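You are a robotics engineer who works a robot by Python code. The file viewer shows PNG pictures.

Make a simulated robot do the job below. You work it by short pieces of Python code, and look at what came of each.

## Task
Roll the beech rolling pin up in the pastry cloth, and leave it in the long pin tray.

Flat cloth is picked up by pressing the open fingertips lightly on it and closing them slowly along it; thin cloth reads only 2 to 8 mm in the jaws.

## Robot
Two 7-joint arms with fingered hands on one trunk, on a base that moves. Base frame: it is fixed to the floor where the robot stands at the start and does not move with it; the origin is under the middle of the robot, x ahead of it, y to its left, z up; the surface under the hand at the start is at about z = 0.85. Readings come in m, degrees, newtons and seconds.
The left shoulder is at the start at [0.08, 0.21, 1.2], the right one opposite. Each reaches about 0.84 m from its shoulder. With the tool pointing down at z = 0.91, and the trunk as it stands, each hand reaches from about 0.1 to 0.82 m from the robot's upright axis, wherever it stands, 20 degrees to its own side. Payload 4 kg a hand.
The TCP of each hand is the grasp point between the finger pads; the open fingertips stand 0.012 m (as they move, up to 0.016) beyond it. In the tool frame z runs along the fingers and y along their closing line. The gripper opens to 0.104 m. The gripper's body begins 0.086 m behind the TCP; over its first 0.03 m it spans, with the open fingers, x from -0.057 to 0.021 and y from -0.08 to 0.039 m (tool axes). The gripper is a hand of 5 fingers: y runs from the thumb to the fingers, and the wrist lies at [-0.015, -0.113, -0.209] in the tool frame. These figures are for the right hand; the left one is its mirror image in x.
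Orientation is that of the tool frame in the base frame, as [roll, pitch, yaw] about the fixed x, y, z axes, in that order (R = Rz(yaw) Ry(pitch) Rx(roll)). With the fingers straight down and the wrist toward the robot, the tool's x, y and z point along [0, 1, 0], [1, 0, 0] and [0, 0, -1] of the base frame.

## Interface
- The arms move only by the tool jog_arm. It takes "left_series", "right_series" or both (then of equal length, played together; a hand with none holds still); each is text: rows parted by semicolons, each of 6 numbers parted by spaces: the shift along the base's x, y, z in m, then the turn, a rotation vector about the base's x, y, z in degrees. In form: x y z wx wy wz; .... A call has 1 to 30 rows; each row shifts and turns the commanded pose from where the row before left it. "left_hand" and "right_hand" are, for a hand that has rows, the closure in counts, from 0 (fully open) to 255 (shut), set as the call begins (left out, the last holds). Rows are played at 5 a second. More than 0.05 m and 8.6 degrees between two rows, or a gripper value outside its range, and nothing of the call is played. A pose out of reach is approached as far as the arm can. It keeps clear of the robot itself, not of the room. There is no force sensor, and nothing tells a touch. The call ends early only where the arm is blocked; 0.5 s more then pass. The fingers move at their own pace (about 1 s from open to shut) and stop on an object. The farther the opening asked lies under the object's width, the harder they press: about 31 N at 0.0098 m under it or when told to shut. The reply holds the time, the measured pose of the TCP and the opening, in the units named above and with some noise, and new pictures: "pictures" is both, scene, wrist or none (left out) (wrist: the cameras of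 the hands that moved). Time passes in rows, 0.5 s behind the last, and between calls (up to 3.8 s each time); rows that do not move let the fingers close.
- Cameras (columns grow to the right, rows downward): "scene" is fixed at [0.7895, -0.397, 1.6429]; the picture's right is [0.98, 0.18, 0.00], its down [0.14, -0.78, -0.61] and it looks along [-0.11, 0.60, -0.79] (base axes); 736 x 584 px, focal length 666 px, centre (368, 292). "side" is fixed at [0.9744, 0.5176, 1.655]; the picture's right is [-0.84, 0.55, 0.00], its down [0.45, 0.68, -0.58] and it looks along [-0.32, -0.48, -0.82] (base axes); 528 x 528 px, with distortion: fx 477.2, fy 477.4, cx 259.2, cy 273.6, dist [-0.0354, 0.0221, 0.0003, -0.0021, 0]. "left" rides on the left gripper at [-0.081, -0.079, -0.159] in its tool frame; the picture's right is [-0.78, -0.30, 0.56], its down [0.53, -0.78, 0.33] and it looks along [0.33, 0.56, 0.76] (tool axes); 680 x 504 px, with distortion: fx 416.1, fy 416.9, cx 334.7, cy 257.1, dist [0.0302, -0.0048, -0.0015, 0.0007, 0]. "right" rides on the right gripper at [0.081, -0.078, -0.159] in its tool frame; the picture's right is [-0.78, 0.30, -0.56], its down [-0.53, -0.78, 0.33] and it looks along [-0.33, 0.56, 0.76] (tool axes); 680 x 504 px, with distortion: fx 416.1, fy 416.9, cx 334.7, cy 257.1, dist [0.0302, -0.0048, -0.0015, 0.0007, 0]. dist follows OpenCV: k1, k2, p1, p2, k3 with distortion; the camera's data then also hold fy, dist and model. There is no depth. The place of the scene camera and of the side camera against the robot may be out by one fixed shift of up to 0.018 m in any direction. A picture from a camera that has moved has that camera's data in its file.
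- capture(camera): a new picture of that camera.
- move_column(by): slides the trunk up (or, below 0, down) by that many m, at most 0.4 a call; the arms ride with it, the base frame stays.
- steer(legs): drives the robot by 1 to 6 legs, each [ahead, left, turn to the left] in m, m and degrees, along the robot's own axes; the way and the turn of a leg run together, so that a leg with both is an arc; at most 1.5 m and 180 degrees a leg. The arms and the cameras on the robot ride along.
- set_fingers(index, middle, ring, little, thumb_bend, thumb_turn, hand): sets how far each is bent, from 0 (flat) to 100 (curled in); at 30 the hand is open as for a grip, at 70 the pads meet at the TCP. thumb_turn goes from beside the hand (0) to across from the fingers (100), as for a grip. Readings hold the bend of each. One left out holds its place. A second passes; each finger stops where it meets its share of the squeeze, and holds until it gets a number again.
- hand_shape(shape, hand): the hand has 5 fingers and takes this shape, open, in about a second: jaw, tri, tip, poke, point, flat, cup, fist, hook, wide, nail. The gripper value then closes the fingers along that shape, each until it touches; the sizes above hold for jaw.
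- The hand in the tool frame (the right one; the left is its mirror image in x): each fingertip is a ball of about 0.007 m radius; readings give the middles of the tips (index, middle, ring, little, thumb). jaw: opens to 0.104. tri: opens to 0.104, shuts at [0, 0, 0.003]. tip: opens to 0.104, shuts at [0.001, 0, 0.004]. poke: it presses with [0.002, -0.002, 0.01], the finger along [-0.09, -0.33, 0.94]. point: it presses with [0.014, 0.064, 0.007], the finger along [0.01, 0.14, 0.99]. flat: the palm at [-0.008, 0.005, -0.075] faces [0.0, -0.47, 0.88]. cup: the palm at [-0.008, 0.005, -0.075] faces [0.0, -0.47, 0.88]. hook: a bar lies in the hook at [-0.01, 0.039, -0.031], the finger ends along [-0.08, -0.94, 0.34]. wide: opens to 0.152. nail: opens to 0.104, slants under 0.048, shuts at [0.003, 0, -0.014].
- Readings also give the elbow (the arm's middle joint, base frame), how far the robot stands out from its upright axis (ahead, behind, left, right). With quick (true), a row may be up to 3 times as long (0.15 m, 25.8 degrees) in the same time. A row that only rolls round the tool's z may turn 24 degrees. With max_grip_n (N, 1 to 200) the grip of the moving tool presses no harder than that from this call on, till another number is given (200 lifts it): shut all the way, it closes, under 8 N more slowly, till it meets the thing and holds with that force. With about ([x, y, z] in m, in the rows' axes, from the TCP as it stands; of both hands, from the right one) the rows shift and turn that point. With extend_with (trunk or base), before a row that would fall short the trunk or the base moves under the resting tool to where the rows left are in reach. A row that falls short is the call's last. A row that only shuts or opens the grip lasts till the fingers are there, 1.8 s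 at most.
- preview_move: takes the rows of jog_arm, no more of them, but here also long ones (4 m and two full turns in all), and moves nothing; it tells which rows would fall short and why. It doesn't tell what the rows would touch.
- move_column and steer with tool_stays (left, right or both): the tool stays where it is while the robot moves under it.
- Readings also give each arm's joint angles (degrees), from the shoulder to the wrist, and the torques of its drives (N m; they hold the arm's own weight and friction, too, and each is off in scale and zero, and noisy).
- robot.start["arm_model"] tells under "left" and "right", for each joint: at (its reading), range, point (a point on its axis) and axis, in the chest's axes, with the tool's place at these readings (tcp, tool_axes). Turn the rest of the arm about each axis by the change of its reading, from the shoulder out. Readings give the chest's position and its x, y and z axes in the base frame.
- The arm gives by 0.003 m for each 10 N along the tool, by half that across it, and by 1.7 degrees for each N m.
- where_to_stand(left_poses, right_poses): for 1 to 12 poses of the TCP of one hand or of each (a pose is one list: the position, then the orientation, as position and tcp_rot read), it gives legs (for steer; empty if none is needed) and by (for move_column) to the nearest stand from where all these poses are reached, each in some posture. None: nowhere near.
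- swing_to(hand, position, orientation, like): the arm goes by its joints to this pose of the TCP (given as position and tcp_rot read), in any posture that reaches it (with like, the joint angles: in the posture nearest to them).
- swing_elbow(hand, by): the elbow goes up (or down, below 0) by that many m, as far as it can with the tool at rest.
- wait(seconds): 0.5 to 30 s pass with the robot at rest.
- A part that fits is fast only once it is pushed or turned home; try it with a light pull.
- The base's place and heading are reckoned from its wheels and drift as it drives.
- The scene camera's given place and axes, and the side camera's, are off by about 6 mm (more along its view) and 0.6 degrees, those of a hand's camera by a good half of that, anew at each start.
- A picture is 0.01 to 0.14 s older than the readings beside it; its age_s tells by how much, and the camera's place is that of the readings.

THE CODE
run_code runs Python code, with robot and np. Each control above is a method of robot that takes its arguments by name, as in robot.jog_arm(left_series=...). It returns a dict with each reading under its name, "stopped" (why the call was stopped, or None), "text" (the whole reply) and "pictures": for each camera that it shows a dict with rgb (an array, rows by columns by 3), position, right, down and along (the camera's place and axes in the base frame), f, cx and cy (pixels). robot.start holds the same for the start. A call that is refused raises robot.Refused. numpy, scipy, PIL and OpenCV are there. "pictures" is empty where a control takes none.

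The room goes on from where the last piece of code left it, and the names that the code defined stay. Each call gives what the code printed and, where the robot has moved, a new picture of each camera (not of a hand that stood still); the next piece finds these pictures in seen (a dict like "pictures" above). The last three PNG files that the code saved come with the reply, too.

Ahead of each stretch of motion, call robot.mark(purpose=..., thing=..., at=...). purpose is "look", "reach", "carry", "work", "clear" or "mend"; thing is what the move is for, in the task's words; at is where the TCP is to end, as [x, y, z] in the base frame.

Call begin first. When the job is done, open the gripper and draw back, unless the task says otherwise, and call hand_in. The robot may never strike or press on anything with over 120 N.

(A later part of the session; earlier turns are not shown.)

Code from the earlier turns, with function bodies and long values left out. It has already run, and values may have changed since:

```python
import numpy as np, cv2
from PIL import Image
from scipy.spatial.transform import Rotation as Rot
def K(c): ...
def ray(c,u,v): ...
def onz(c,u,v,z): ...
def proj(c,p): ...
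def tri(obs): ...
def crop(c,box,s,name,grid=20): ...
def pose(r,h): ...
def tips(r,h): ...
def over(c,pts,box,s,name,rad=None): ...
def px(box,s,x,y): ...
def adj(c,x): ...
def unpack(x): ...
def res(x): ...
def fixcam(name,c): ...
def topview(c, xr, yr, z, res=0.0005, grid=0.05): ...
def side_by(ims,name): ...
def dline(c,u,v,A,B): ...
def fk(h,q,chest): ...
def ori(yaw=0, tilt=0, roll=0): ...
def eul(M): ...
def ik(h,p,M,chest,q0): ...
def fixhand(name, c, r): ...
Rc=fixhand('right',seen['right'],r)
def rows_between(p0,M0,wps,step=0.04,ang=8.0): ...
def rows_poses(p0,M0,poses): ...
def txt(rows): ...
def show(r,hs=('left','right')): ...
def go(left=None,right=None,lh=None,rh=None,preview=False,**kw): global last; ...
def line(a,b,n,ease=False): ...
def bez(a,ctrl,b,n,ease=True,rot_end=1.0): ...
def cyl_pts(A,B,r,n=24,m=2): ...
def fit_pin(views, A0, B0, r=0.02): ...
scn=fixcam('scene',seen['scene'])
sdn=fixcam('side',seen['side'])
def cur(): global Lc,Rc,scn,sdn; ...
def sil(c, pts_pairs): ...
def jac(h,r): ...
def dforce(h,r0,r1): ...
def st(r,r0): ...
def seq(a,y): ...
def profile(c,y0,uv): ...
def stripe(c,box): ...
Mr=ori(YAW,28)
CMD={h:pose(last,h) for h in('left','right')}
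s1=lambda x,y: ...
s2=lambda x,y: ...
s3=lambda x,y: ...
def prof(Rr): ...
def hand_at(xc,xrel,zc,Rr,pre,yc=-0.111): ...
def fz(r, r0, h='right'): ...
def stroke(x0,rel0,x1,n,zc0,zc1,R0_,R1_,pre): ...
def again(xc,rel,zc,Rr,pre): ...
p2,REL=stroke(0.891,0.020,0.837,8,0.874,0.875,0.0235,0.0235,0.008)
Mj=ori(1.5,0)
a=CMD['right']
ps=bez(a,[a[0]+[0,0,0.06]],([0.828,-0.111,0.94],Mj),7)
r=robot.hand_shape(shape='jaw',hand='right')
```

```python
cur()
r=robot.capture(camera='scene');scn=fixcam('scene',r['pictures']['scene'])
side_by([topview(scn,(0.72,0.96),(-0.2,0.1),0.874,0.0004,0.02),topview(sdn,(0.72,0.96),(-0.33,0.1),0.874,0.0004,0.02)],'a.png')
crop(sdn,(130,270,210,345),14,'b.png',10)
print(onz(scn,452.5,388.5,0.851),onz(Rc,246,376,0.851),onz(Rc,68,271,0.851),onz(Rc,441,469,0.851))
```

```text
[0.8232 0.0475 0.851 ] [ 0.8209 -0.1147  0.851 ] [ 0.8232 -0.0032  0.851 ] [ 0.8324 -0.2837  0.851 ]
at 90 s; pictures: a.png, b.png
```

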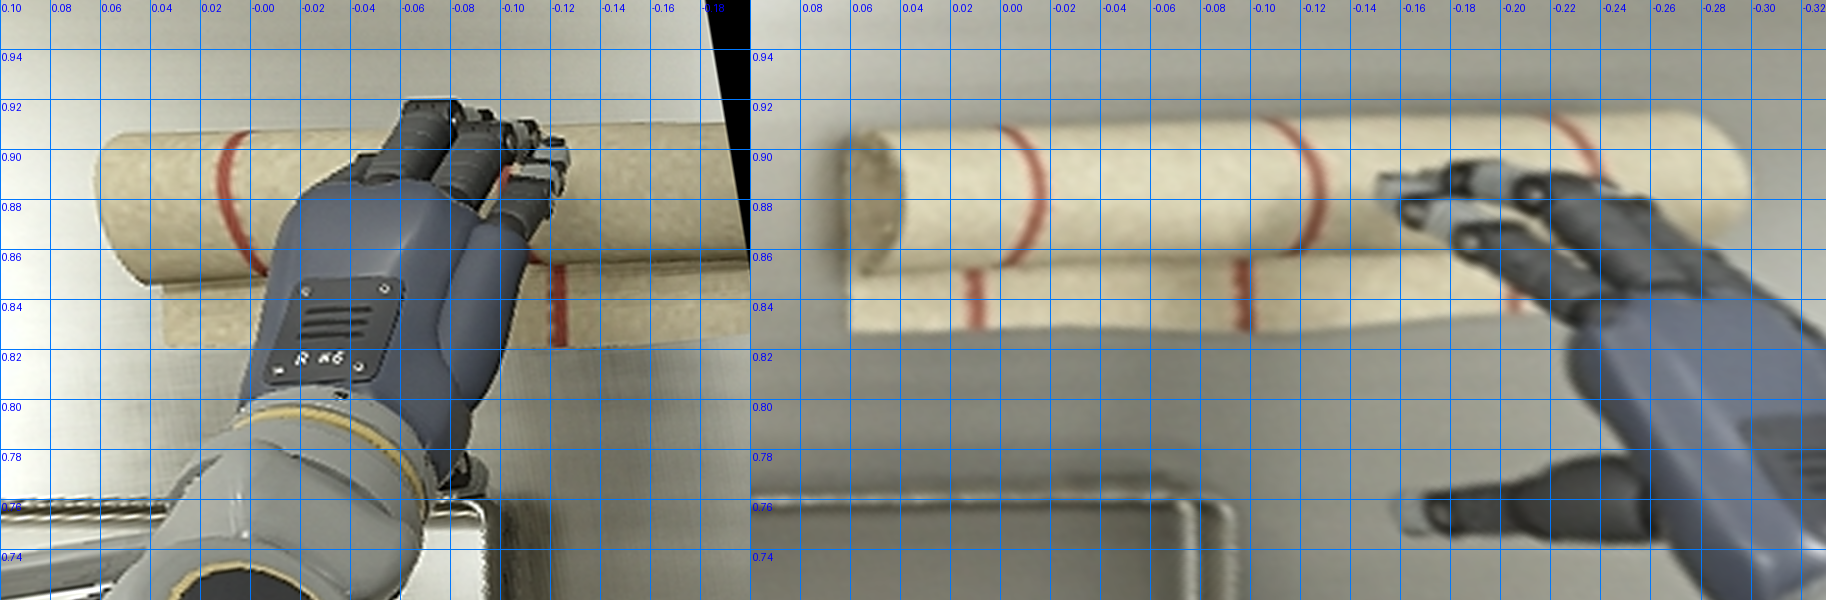

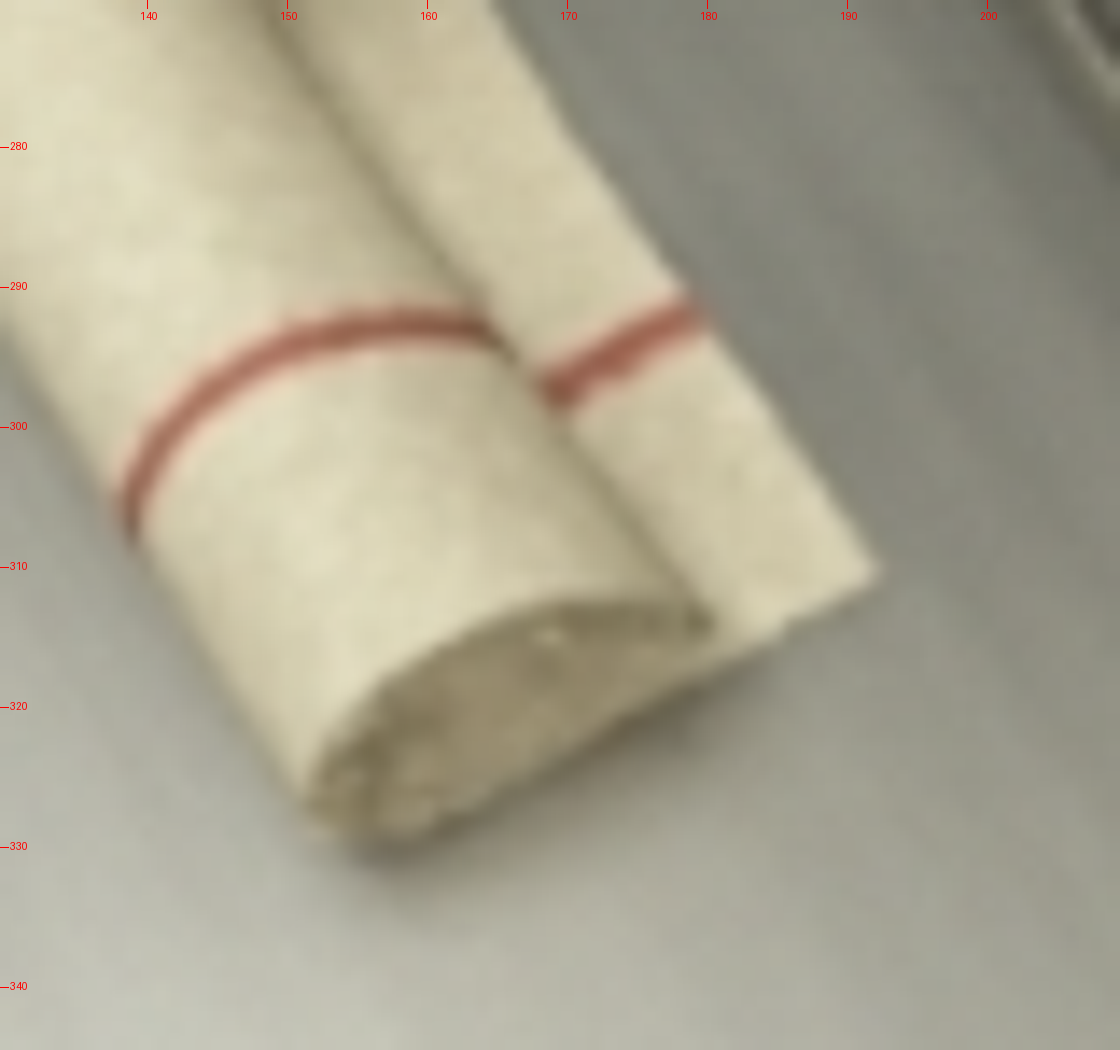

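```python
robot.mark(purpose='mend',thing='beech rolling pin in the pastry cloth',at=[0.732,-0.112,0.83])
r=robot.hand_shape(shape='flat',hand='right');last=r
a=CMD['right'];p=hand_at(0.886,0.003,0.874,0.0235,0.008)
ps=bez(a,[[p[0],p[1],0.90]],(p,Mr),8,rot_end=0.6)
p2,REL=stroke(0.886,0.003,0.809,10,0.874,0.875,0.0235,0.0235,0.008)
print(np.array([p for p,M in ps+p2])[[0,3,5,7,-1]],REL)
r=go(right=ps+[ps[-1]]+p2);show(r,['right'])
```

```text
[[ 0.8363 -0.1101  0.9335]
 [ 0.869  -0.1067  0.8929]
 [ 0.8805 -0.1055  0.8574]
 [ 0.8826 -0.1053  0.8319]
 [ 0.7303 -0.1127  0.8307]] 0.07847783690822147
t 95.7 stopped None chest [0.3611, -0.1072, 1.2704]
right [0.7302, -0.1157, 0.8323] [152.2, 0.3, 93.0] gap 0.0963 elbow [0.2921, -0.3091, 1.0096] 
   q [7.8, -27.1, -43.6, 97.4, -82.0, -34.1, 74.2] tq [0.65, 0.53, -1.17, 4.97, -0.57, 0.18, -0.06] 
   bend [0.0, 0.0, 0.0, 5.0, 70.0, 0.0]
at 96 s; pictures: scene, right, side
```

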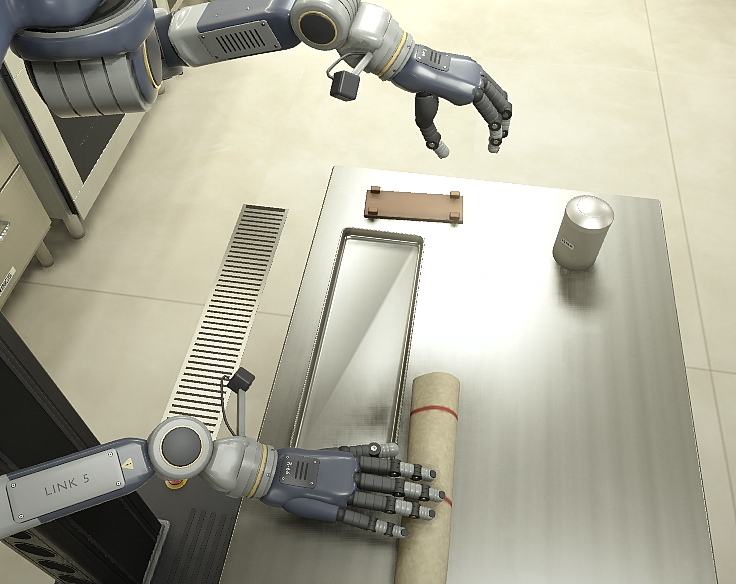

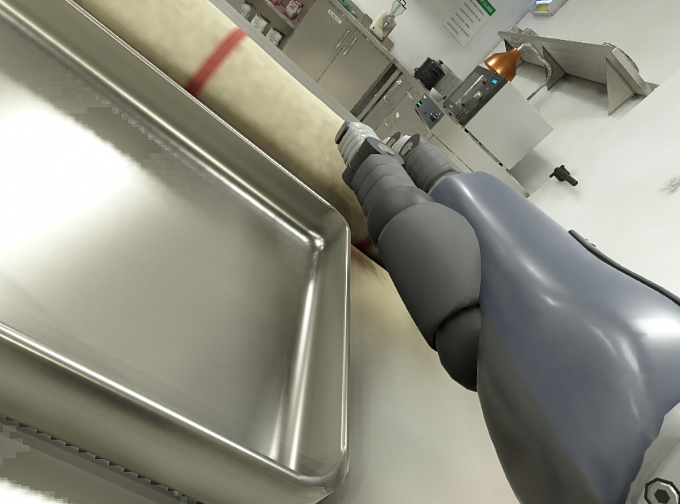

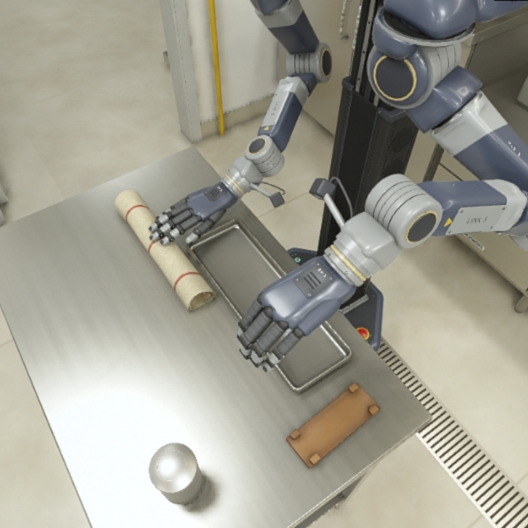

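```python
cur()
side_by([topview(scn,(0.72,0.92),(-0.2,0.1),0.874,0.0004,0.02),topview(sdn,(0.72,0.92),(-0.33,0.1),0.874,0.0004,0.02)],'a.png')
robot.mark(purpose='reach',thing='rolled-up pin',at=[0.808,-0.113,0.872])
a=CMD['right']
ps=[(a[0]+[0,0,d],Mr) for d in(0.004,0.009,0.016,0.03)]
ps+=bez(ps[-1],[a[0]+[0.005,0,0.075]],([0.808,-0.114,0.94],Mj),5)
r=go(right=ps);show(r,['right'])
r=robot.hand_shape(shape='jaw',hand='right');last=r
```

```text
t 98.5 stopped None chest [0.3618, -0.1083, 1.2689]
right [0.8091, -0.1171, 0.9399] [-179.8, 0.0, 91.7] gap 0.0 elbow [0.5601, -0.3551, 0.9973] 
   q [9.8, 26.7, -57.5, 104.4, -4.3, -93.4, 47.0] tq [-0.07, 6.26, 1.86, 4.32, -0.75, 0.59, -0.04] 
   bend [0.0, 0.0, 0.0, 2.0, 70.0, 0.0]
at 99 s; pictures: scene, right, side, a.png
```

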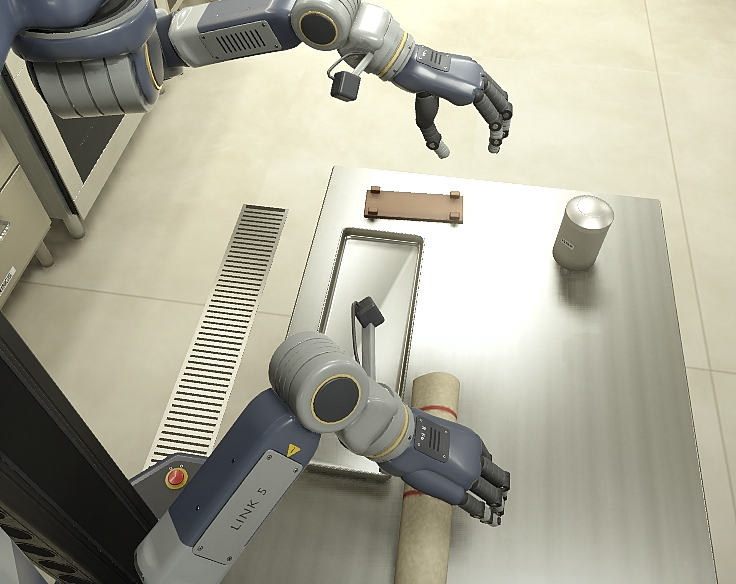

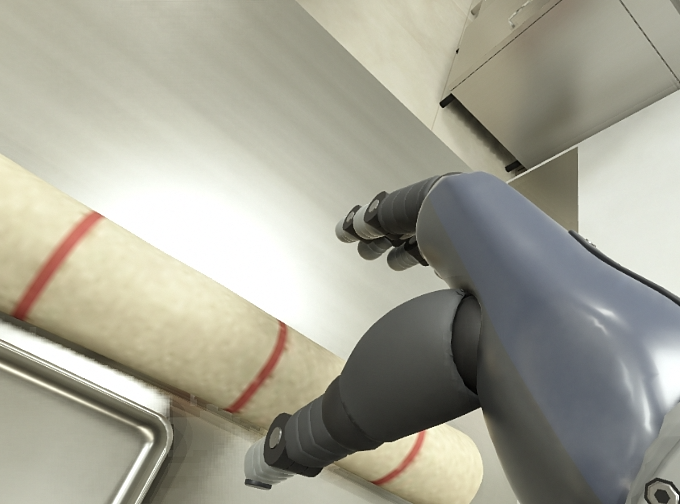

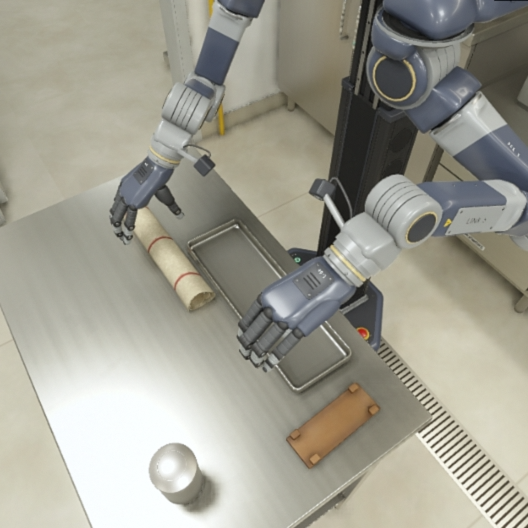

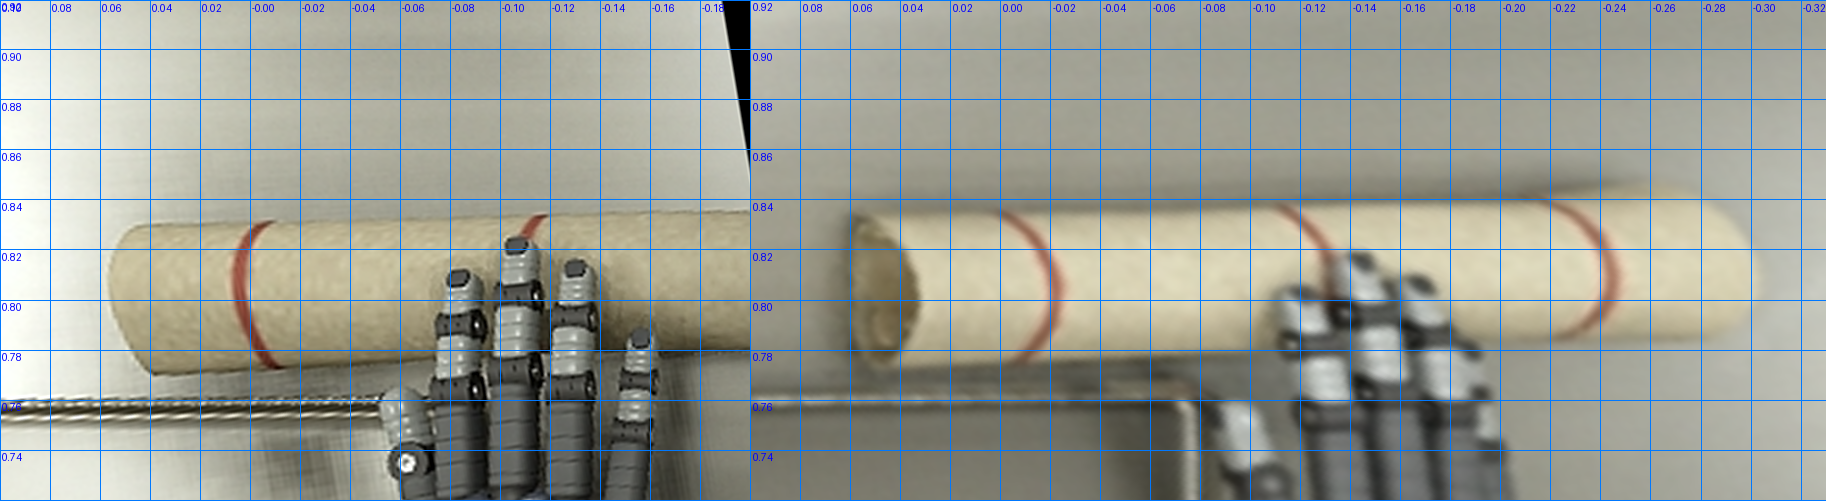

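```python
cur()
side_by([topview(Rc,(0.70,0.92),(-0.32,0.08),0.872,0.0003,0.02)],'a.png')
crop(sdn,(150,255,230,325),14,'b.png',10)
A0=np.array([0.803,0.0,0.874]);B0=np.array([0.81,-0.23,0.874])
for pp in [(95,212),(284,322),(22,321),(228,411),(424,429),(376,483)]: print(round(dline(Rc,*pp,A0,B0),4))
print(tips(last,'right'))
```

```text
0.0237
0.0242
-0.0337
-0.0314
0.0106
-0.032
[[ 0.87   -0.108   0.9379]
 [ 0.871  -0.1261  0.9361]
 [ 0.8726 -0.1431  0.9409]
 [ 0.8699 -0.159   0.9609]
 [ 0.7555 -0.1106  0.9359]]
at 99 s; pictures: a.png, b.png
```

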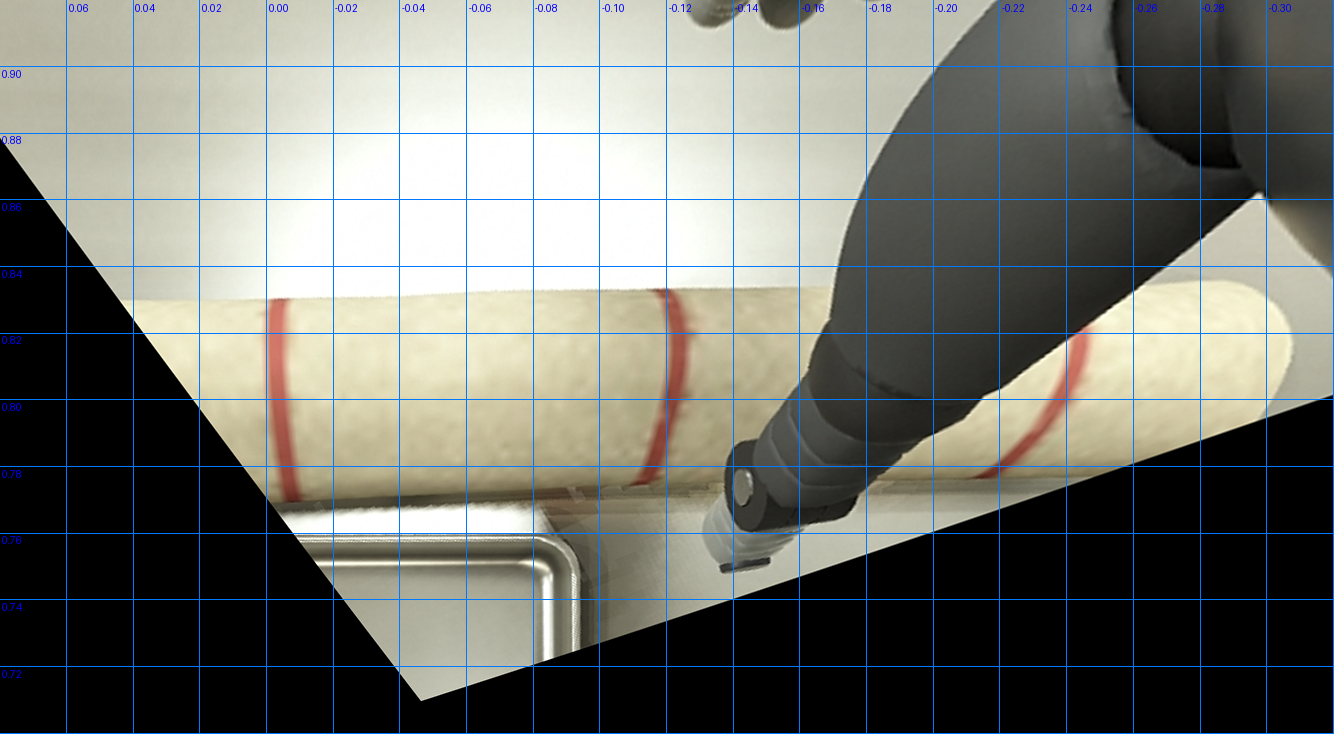

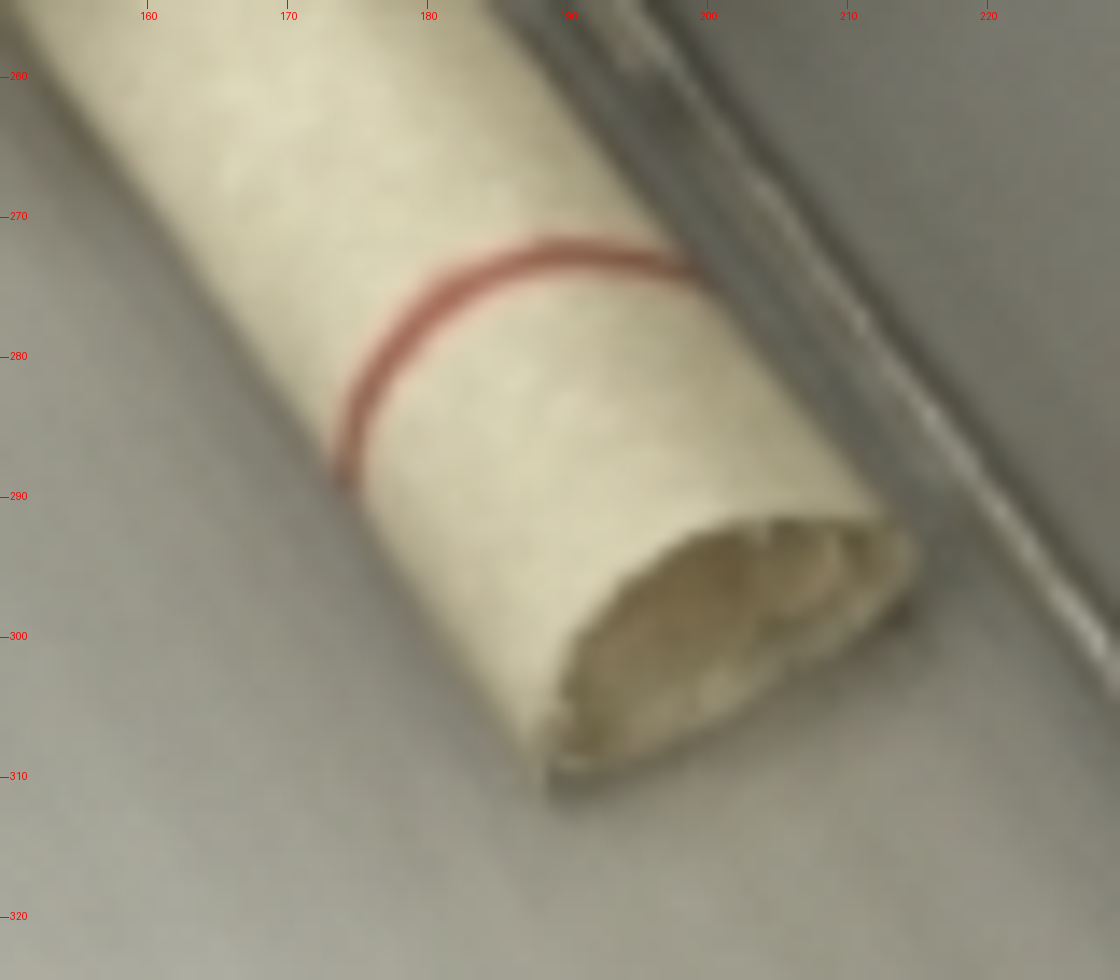

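```python
Gp=np.array([0.804,-0.1105,0.8705])
r=go(right=line(CMD['right'],(Gp,Mj),5,True),rh=68,max_grip_n=18);show(r,['right']);print(tips(r,'right'))
rD=r
r=go(right=[(Gp,Mj)]*2,rh=255,max_grip_n=18);show(r,['right']);print(tips(r,'right'),dforce('right',rD,r))
```

```text
t 101.1 stopped None chest [0.3623, -0.1071, 1.269]
right [0.805, -0.1113, 0.8708] [-179.9, 0.1, 91.7] gap 0.0782 elbow [0.5136, -0.3529, 0.9782] 
   q [12.9, 17.6, -60.6, 97.4, -11.6, -80.6, 47.7] tq [-0.14, 5.48, 1.25, 4.72, -0.78, 0.54, 0.01] 
   bend [41.0, 41.0, 41.0, 41.0, 40.0, 99.0]
[[ 0.85   -0.1043  0.8667]
 [ 0.8502 -0.1215  0.867 ]
 [ 0.8519 -0.1378  0.8712]
 [ 0.8524 -0.1532  0.8847]
 [ 0.7593 -0.113   0.8682]]
t 103.0 stopped None chest [0.3623, -0.1071, 1.269]
right [0.8046, -0.1117, 0.8708] [-179.9, 0.1, 91.7] gap 0.0381 elbow [0.5136, -0.3529, 0.9782] 
   q [13.0, 17.5, -60.6, 97.4, -11.6, -80.5, 47.5] tq [-0.69, 4.85, 0.77, 4.27, -0.66, 0.54, 0.03] 
   bend [59.0, 59.0, 60.0, 44.0, 50.0, 100.0]
[[ 0.8257 -0.105   0.8665]
 [ 0.8263 -0.1219  0.8664]
 [ 0.825  -0.1397  0.8697]
 [ 0.8486 -0.1538  0.8828]
 [ 0.7697 -0.1121  0.8677]] [-0.1249 -0.6542  1.4424]
at 103 s; pictures: scene, right, side
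```

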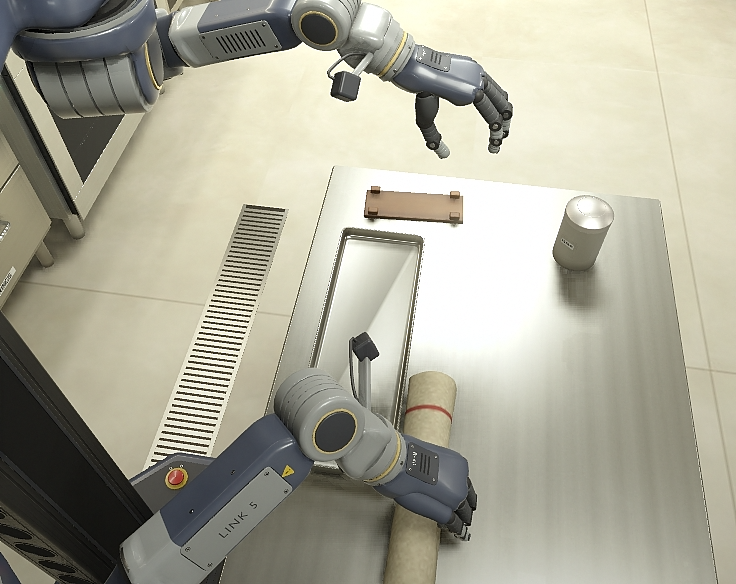

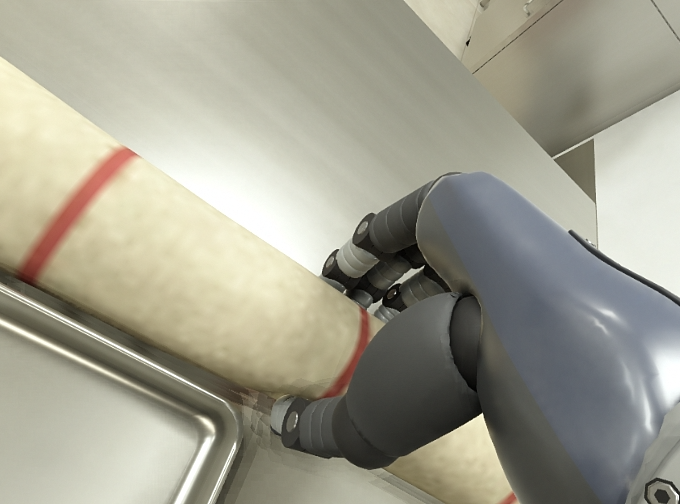

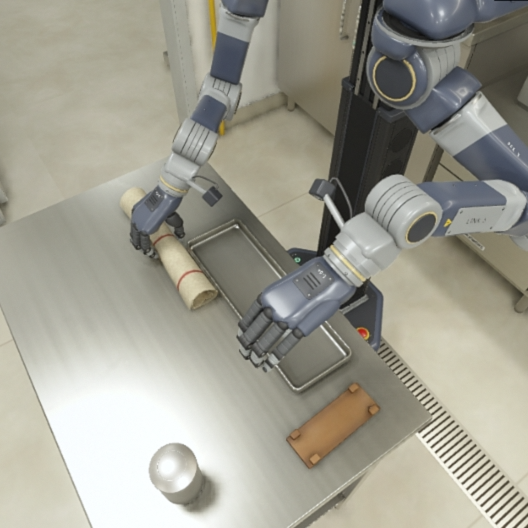

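```python
robot.mark(purpose='carry',thing='rolled-up pin',at=[0.70,0.103,0.873])
r=go(right=line(CMD['right'],(Gp+[0.003,0,0.048],Mj),5,True));show(r,['right']);print(tips(r,'right'),dforce('right',rD,r))
```

```text
t 105.2 stopped None chest [0.3636, -0.1075, 1.271]
right [0.8076, -0.1128, 0.9195] [-179.9, 0.1, 91.7] gap 0.0326 elbow [0.5493, -0.3544, 0.9933] 
   q [10.2, 24.1, -59.0, 102.4, -6.8, -89.8, 48.0] tq [-1.3, 6.34, 1.43, 5.26, -0.74, 0.75, 0.07] 
   bend [66.0, 68.0, 70.0, 49.0, 48.0, 98.0]
[[ 0.8174 -0.1083  0.9141]
 [ 0.8177 -0.1232  0.9146]
 [ 0.8145 -0.1411  0.918 ]
 [ 0.8456 -0.1551  0.932 ]
 [ 0.7624 -0.1115  0.9158]] [ 0.3918 -0.8897 -1.7426]
at 105 s; pictures: scene, right, side
```

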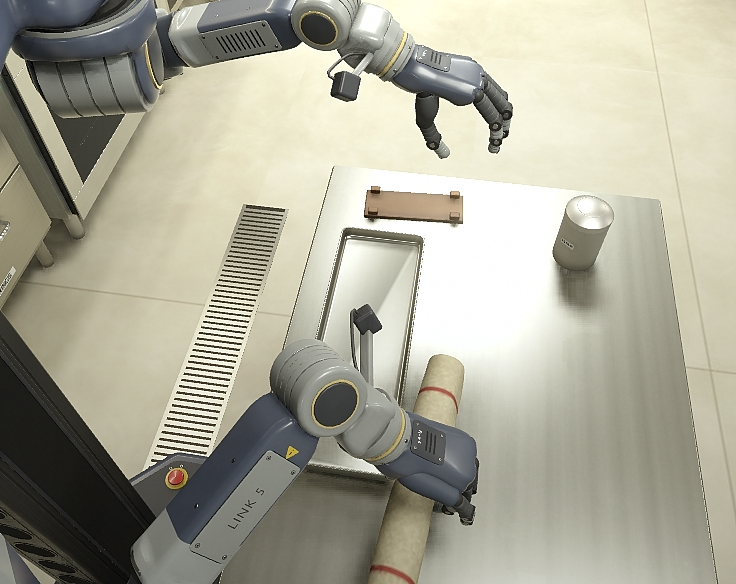

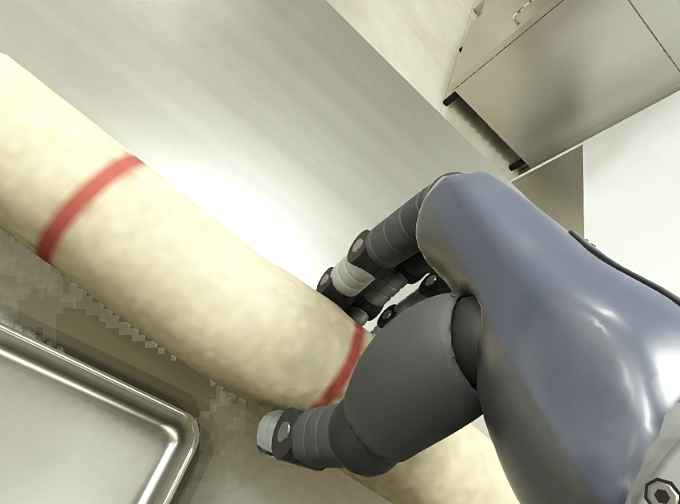

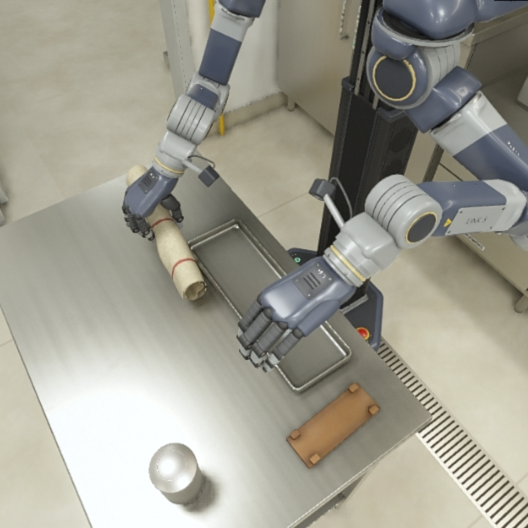

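```python
cur()
r2=robot.capture(camera='right');print({k:r2[k] for k in r2 if k.startswith('right_') and k[6:] in('bend','fingertips','position')},r2.get('time'))
Rc2=fixhand('right',r2['pictures']['right'],last)
print('image change',np.abs(Rc2['rgb'].astype(float)-Rc['rgb']).mean())
side_by([topview(scn,(0.70,0.90),(-0.3,0.1),0.92,0.0004,0.02),topview(sdn,(0.70,0.90),(-0.33,0.1),0.92,0.0004,0.02)],'a.png')
crop(sdn,(100,150,240,320),8,'b.png',10)
side_by([Image.fromarray(Rc['rgb']),Image.fromarray(Rc2['rgb'])],'c.png')
```

```text
{} None
image change 14.019697323373794
at 110 s; pictures: b.png, c.png
```

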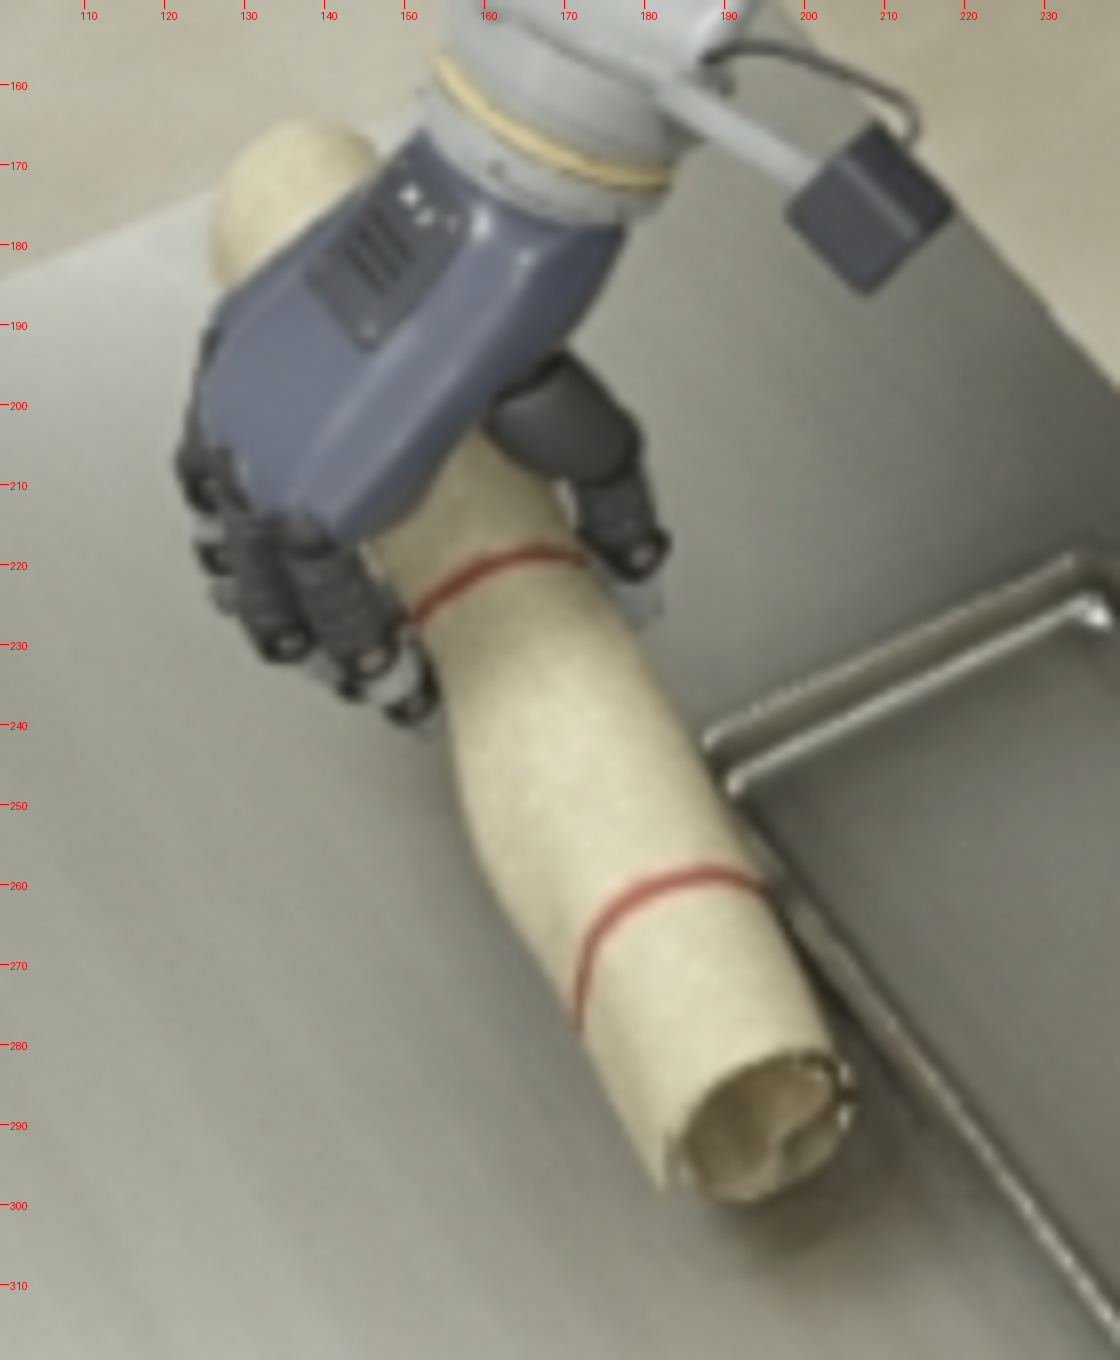

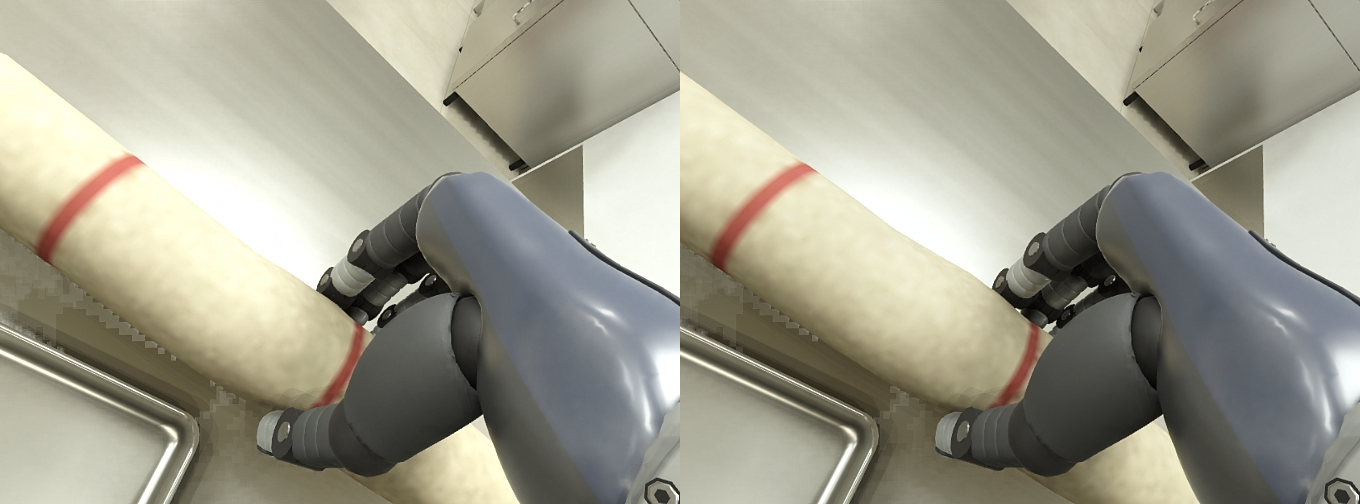

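```python
def roll_axis(scn,sdn,zg,xs_guess):
    pass
# silhouette points of the roll (taken at 105 s)
lp=[(46,261),(139,160),(200,369),(320,291)]
sp_=[(420,391),(460,399),(369,568),(416,580)]
s2=lambda x,y:px((100,150),8,x,y)
dp=[s2(768,888),s2(590,568),s2(835,1055)]
(Aw,Bw),e=fit_pin([(Rc,lp),(scn,sp_),(sdn,dp)],[0.805,0.0,0.922],[0.775,-0.225,0.922],r=0.0265)
print(Aw,Bw,e)
p,M=pose(last,'right')
d=(Aw-Bw)/np.linalg.norm(Aw-Bw);print('yaw',np.degrees(np.arctan2(-d[0],d[1])),'pitch',np.degrees(np.arcsin(d[2])))
# middle stripe: where the ray through its top meets the axis
o,rr=ray(sdn,*s2(520,558));n=np.cross(np.cross(rr,d),rr);
top=o+rr*((Aw+Bw)[2]/2+0.022-o[2])/rr[2]
cw=Bw+d*((top-Bw)@d);print('centre',cw,'in tool',M.T@(cw-p))
yaw=np.degrees(np.arctan2(-d[0],d[1]))
assert -16<yaw<-2 and abs(cw[2]-0.922)<0.012 and abs(cw[1]+0.114)<0.012
cT=M.T@(cw-p);dT=M.T@d
Mt=ori(1.5+0.6-yaw,0)
tgt=np.array([0.6945,0.0995,0.918])-Mt@cT;print(tgt)
ps=bez(CMD['right'],[[0.77,-0.02,0.93]],(tgt,Mt),11)
go(right=ps,preview=True)
r=go(right=ps);show(r,['right']);print(tips(r,'right'))
```

```text
[ 0.8058 -0.0001  0.9029] [ 0.7784 -0.2255  0.9242] [-0.5 -1.   0.7  1.7 -1.5 -2.1 -1.5 -3.2  2.  -2.8 -1.1 -0.1 -1.9 -0.3
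  0.2]
yaw -6.938388011541955 pitch -5.372011199034208
centre [ 0.7911 -0.1213  0.9144] in tool [-0.008  -0.0168  0.0052]
[0.7098 0.1101 0.9232]
every row is in reach
right fingertips at the last pose, as now bent (base frame): [[0.719, 0.118, 0.918], [0.72, 0.099, 0.919], [0.721, 0.082, 0.923], [0.725, 0.068, 0.937], [0.664, 0.106, 0.921]]
t 116.8 stopped None chest [0.3628, -0.106, 1.2696]
right [0.711, 0.1087, 0.9228] [-179.8, -0.1, 99.3] gap 0.0305 elbow [0.6122, -0.2098, 1.0492] 
   q [-36.1, 44.5, -54.3, 76.6, -0.7, -95.4, 75.0] tq [0.13, 9.66, 2.52, 4.15, -1.3, 0.31, -0.08] 
   bend [65.0, 68.0, 70.0, 71.0, 49.0, 98.0]
[[0.7201 0.1141 0.9177]
 [0.7212 0.0977 0.9167]
 [0.72   0.0832 0.9219]
 [0.7259 0.0677 0.9359]
 [0.6654 0.1048 0.9205]]
at 117 s; pictures: scene, right, side
```

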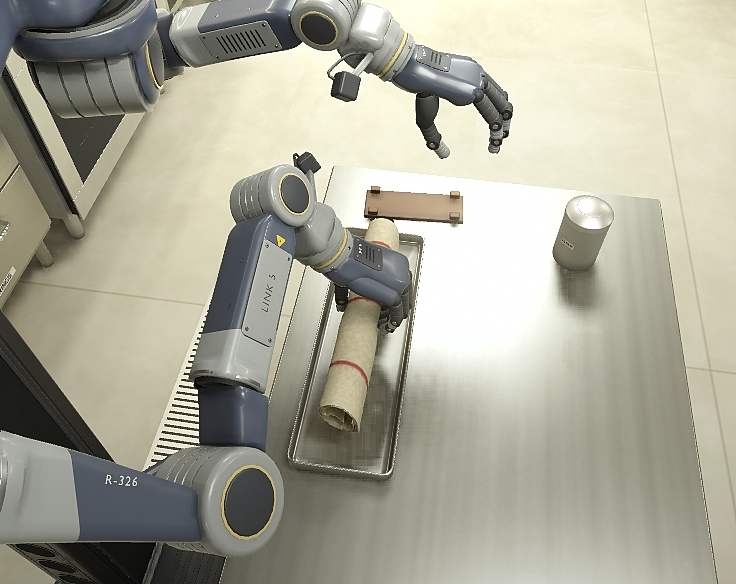

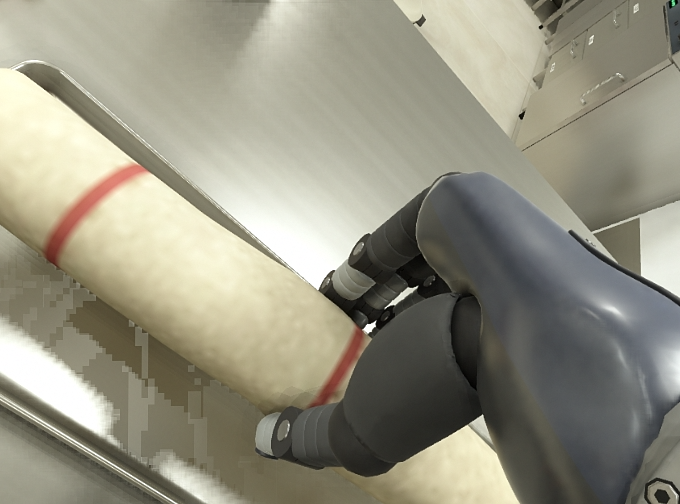

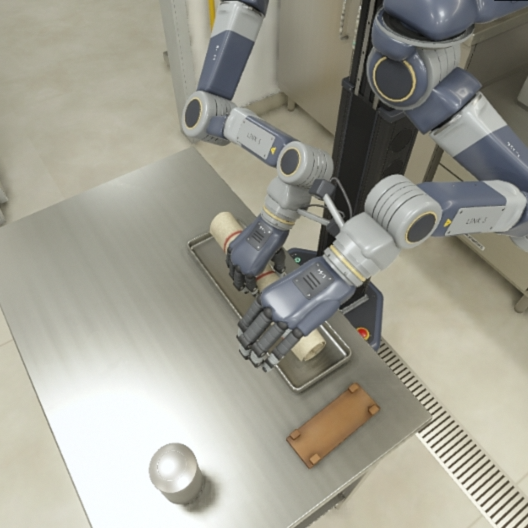

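```python
cur()
crop(scn,(290,200,440,450),6,'a.png',10)
crop(sdn,(190,195,350,395),7,'b.png',10)
print('right stripe',tri([(scn,349,362),(sdn,233,233)]))
print('left stripe',tri([(scn,381,241),(Rc,100,190)]))
```

```text
right stripe (array([0.6967, 0.0017, 0.9567]), [0.0017, 0.0017])
left stripe (array([0.6971, 0.219 , 0.9265]), [0.0038, 0.0038])
at 117 s; pictures: a.png, b.png
```

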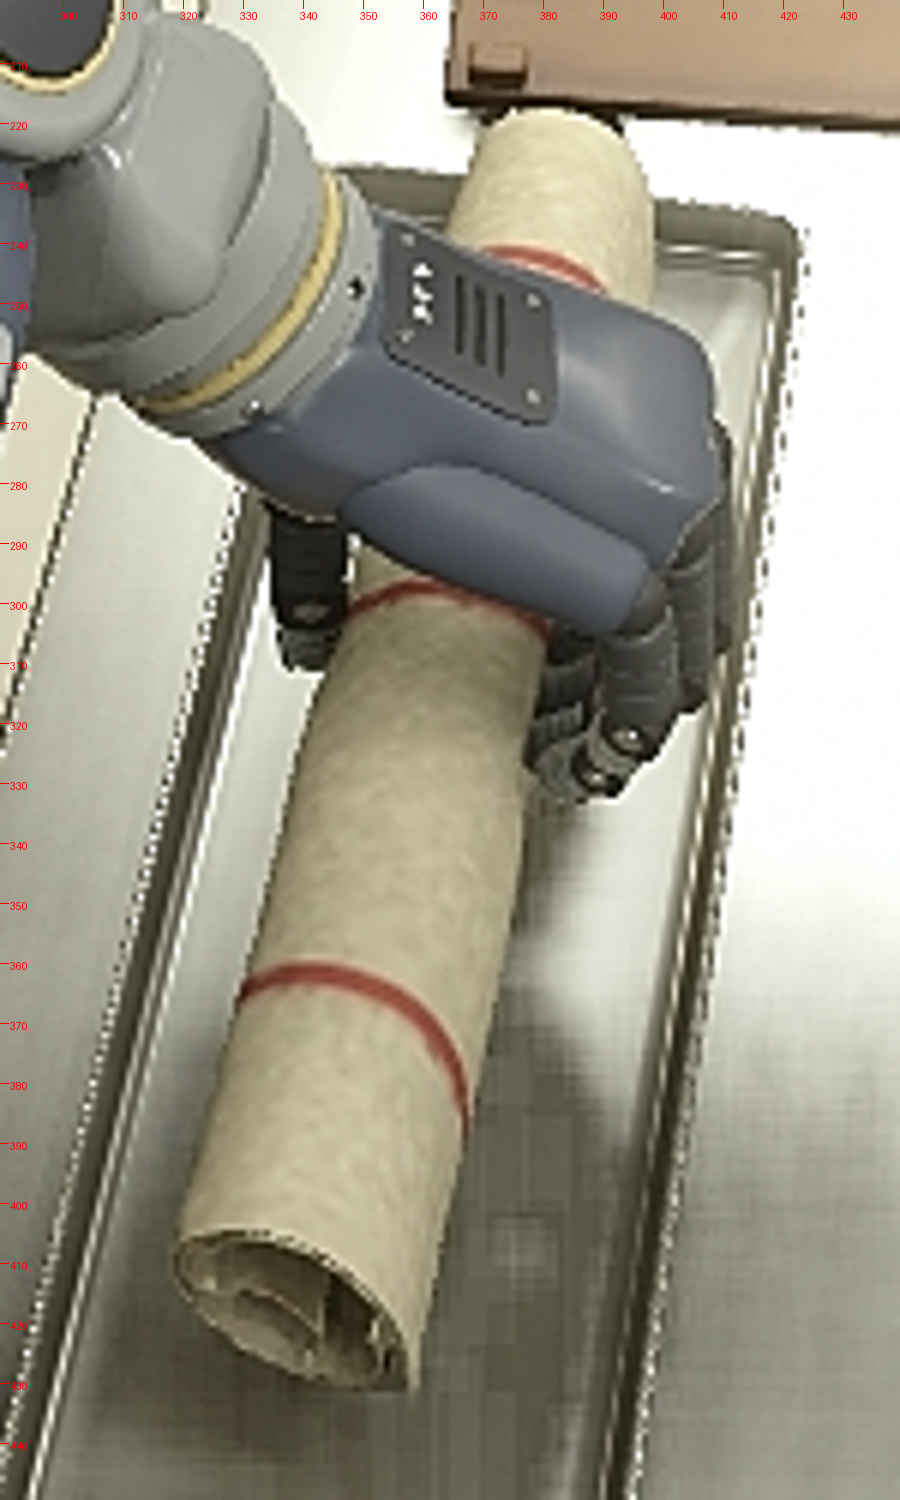

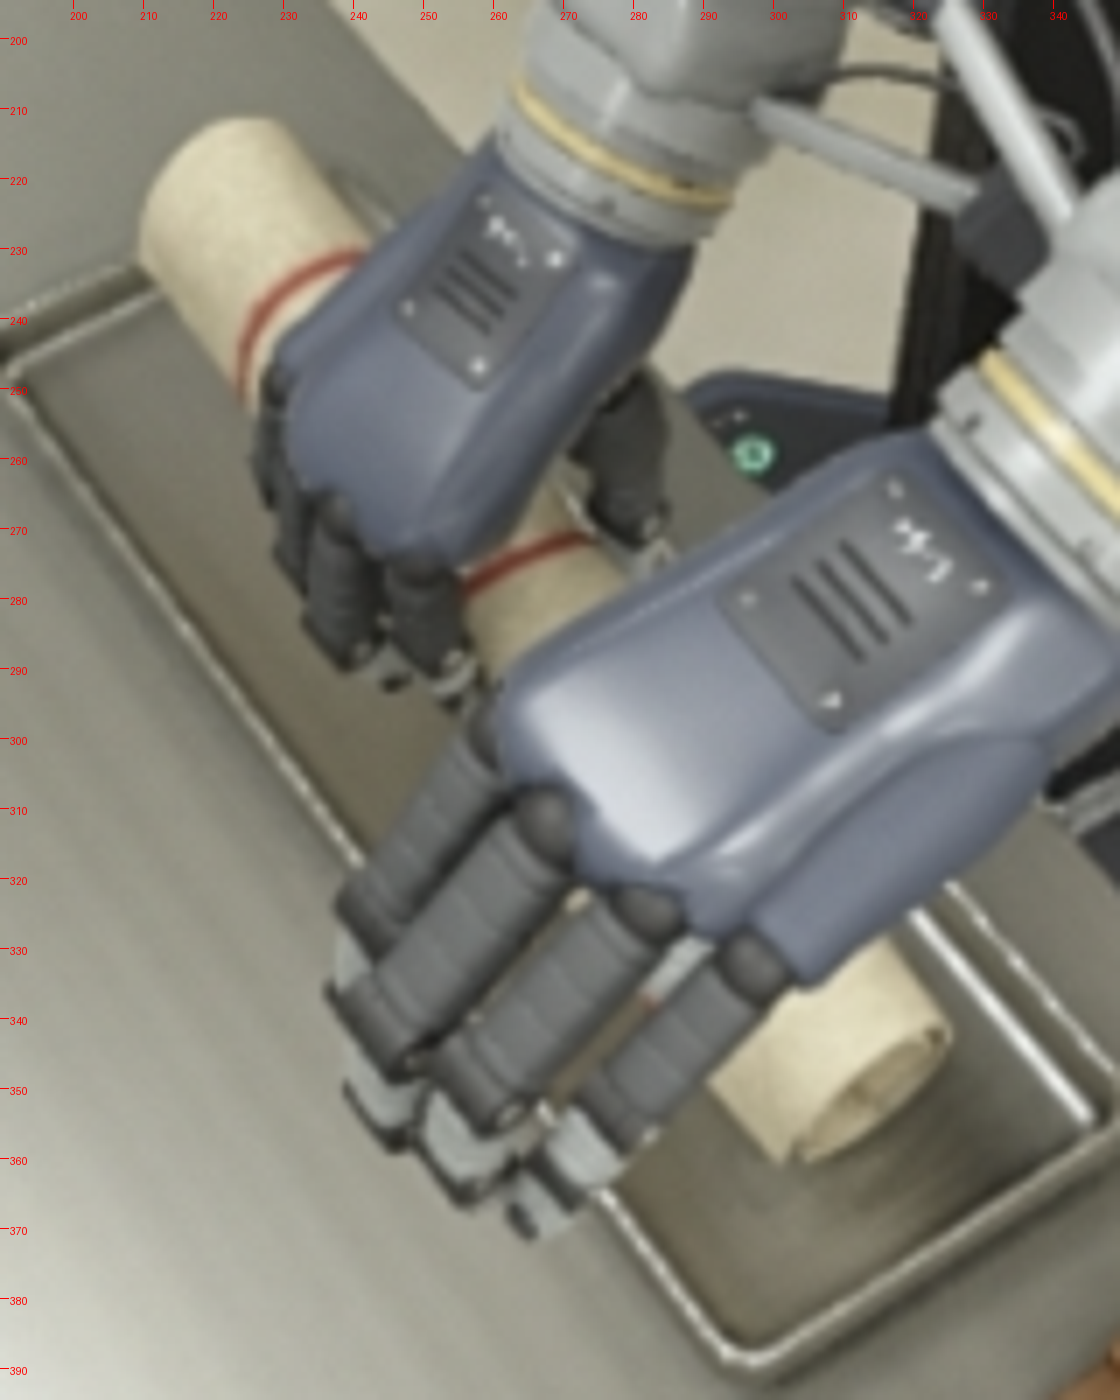

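```python
s1=lambda x,y:px((290,200),6,x,y); s2=lambda x,y:px((190,195),7,x,y)
eR=tri([(scn,*s1(285,1238)),(sdn,*s2(190,135))]);eL=tri([(scn,*s1(560,110)),(sdn,*s2(850,1075))]);print(eR,eL)
p,M=pose(last,'right')
cw=np.array([0.696,0.107,0.917]);cT=M.T@(cw-p)
off=CMD['right'][0]-p
Ml=Rot.from_euler('x',7,degrees=True).as_matrix()@Mt
def tcp(c): return np.array(c)-Ml@cT+off
a=CMD['right']
ps=line(a,(tcp([0.687,0.0995,0.899]),Ml),4)+[(tcp(c),Ml) for c in([0.688,0.0995,0.890],[0.690,0.0995,0.883],[0.692,0.0995,0.878],[0.692,0.0995,0.875])]
print(np.array([q for q,_ in ps]))
rE=last
r=go(right=ps);show(r,['right']);print(tips(r,'right'),dforce('right',rE,r))
```

```text
(array([ 0.6959, -0.0574,  0.9565]), [0.0038, 0.0038]) (array([0.7011, 0.2639, 0.9277]), [0.006, 0.006])
[[0.7075 0.108  0.9187]
 [0.7053 0.1059 0.9143]
 [0.703  0.1038 0.9098]
 [0.7008 0.1018 0.9054]
 [0.7018 0.1018 0.8964]
 [0.7038 0.1018 0.8894]
 [0.7058 0.1018 0.8844]
 [0.7058 0.1018 0.8814]]
t 123.2 stopped None chest [0.3621, -0.107, 1.2702]
right [0.706, 0.101, 0.8803] [178.7, -6.8, 99.3] gap 0.0304 elbow [0.59, -0.2511, 1.022] 
   q [-29.5, 35.5, -58.4, 80.0, -6.1, -84.7, 79.4] tq [0.08, 8.22, 1.94, 4.28, -1.37, 0.53, -0.06] 
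   bend [65.0, 68.0, 71.0, 71.0, 49.0, 98.0]
[[0.7152 0.1069 0.8759]
 [0.7162 0.0908 0.8731]
 [0.715  0.0758 0.8765]
 [0.7207 0.0587 0.8885]
 [0.6596 0.0969 0.877 ]] [-0.3185 -1.058   0.9805]
at 123 s; pictures: scene, right, side
```

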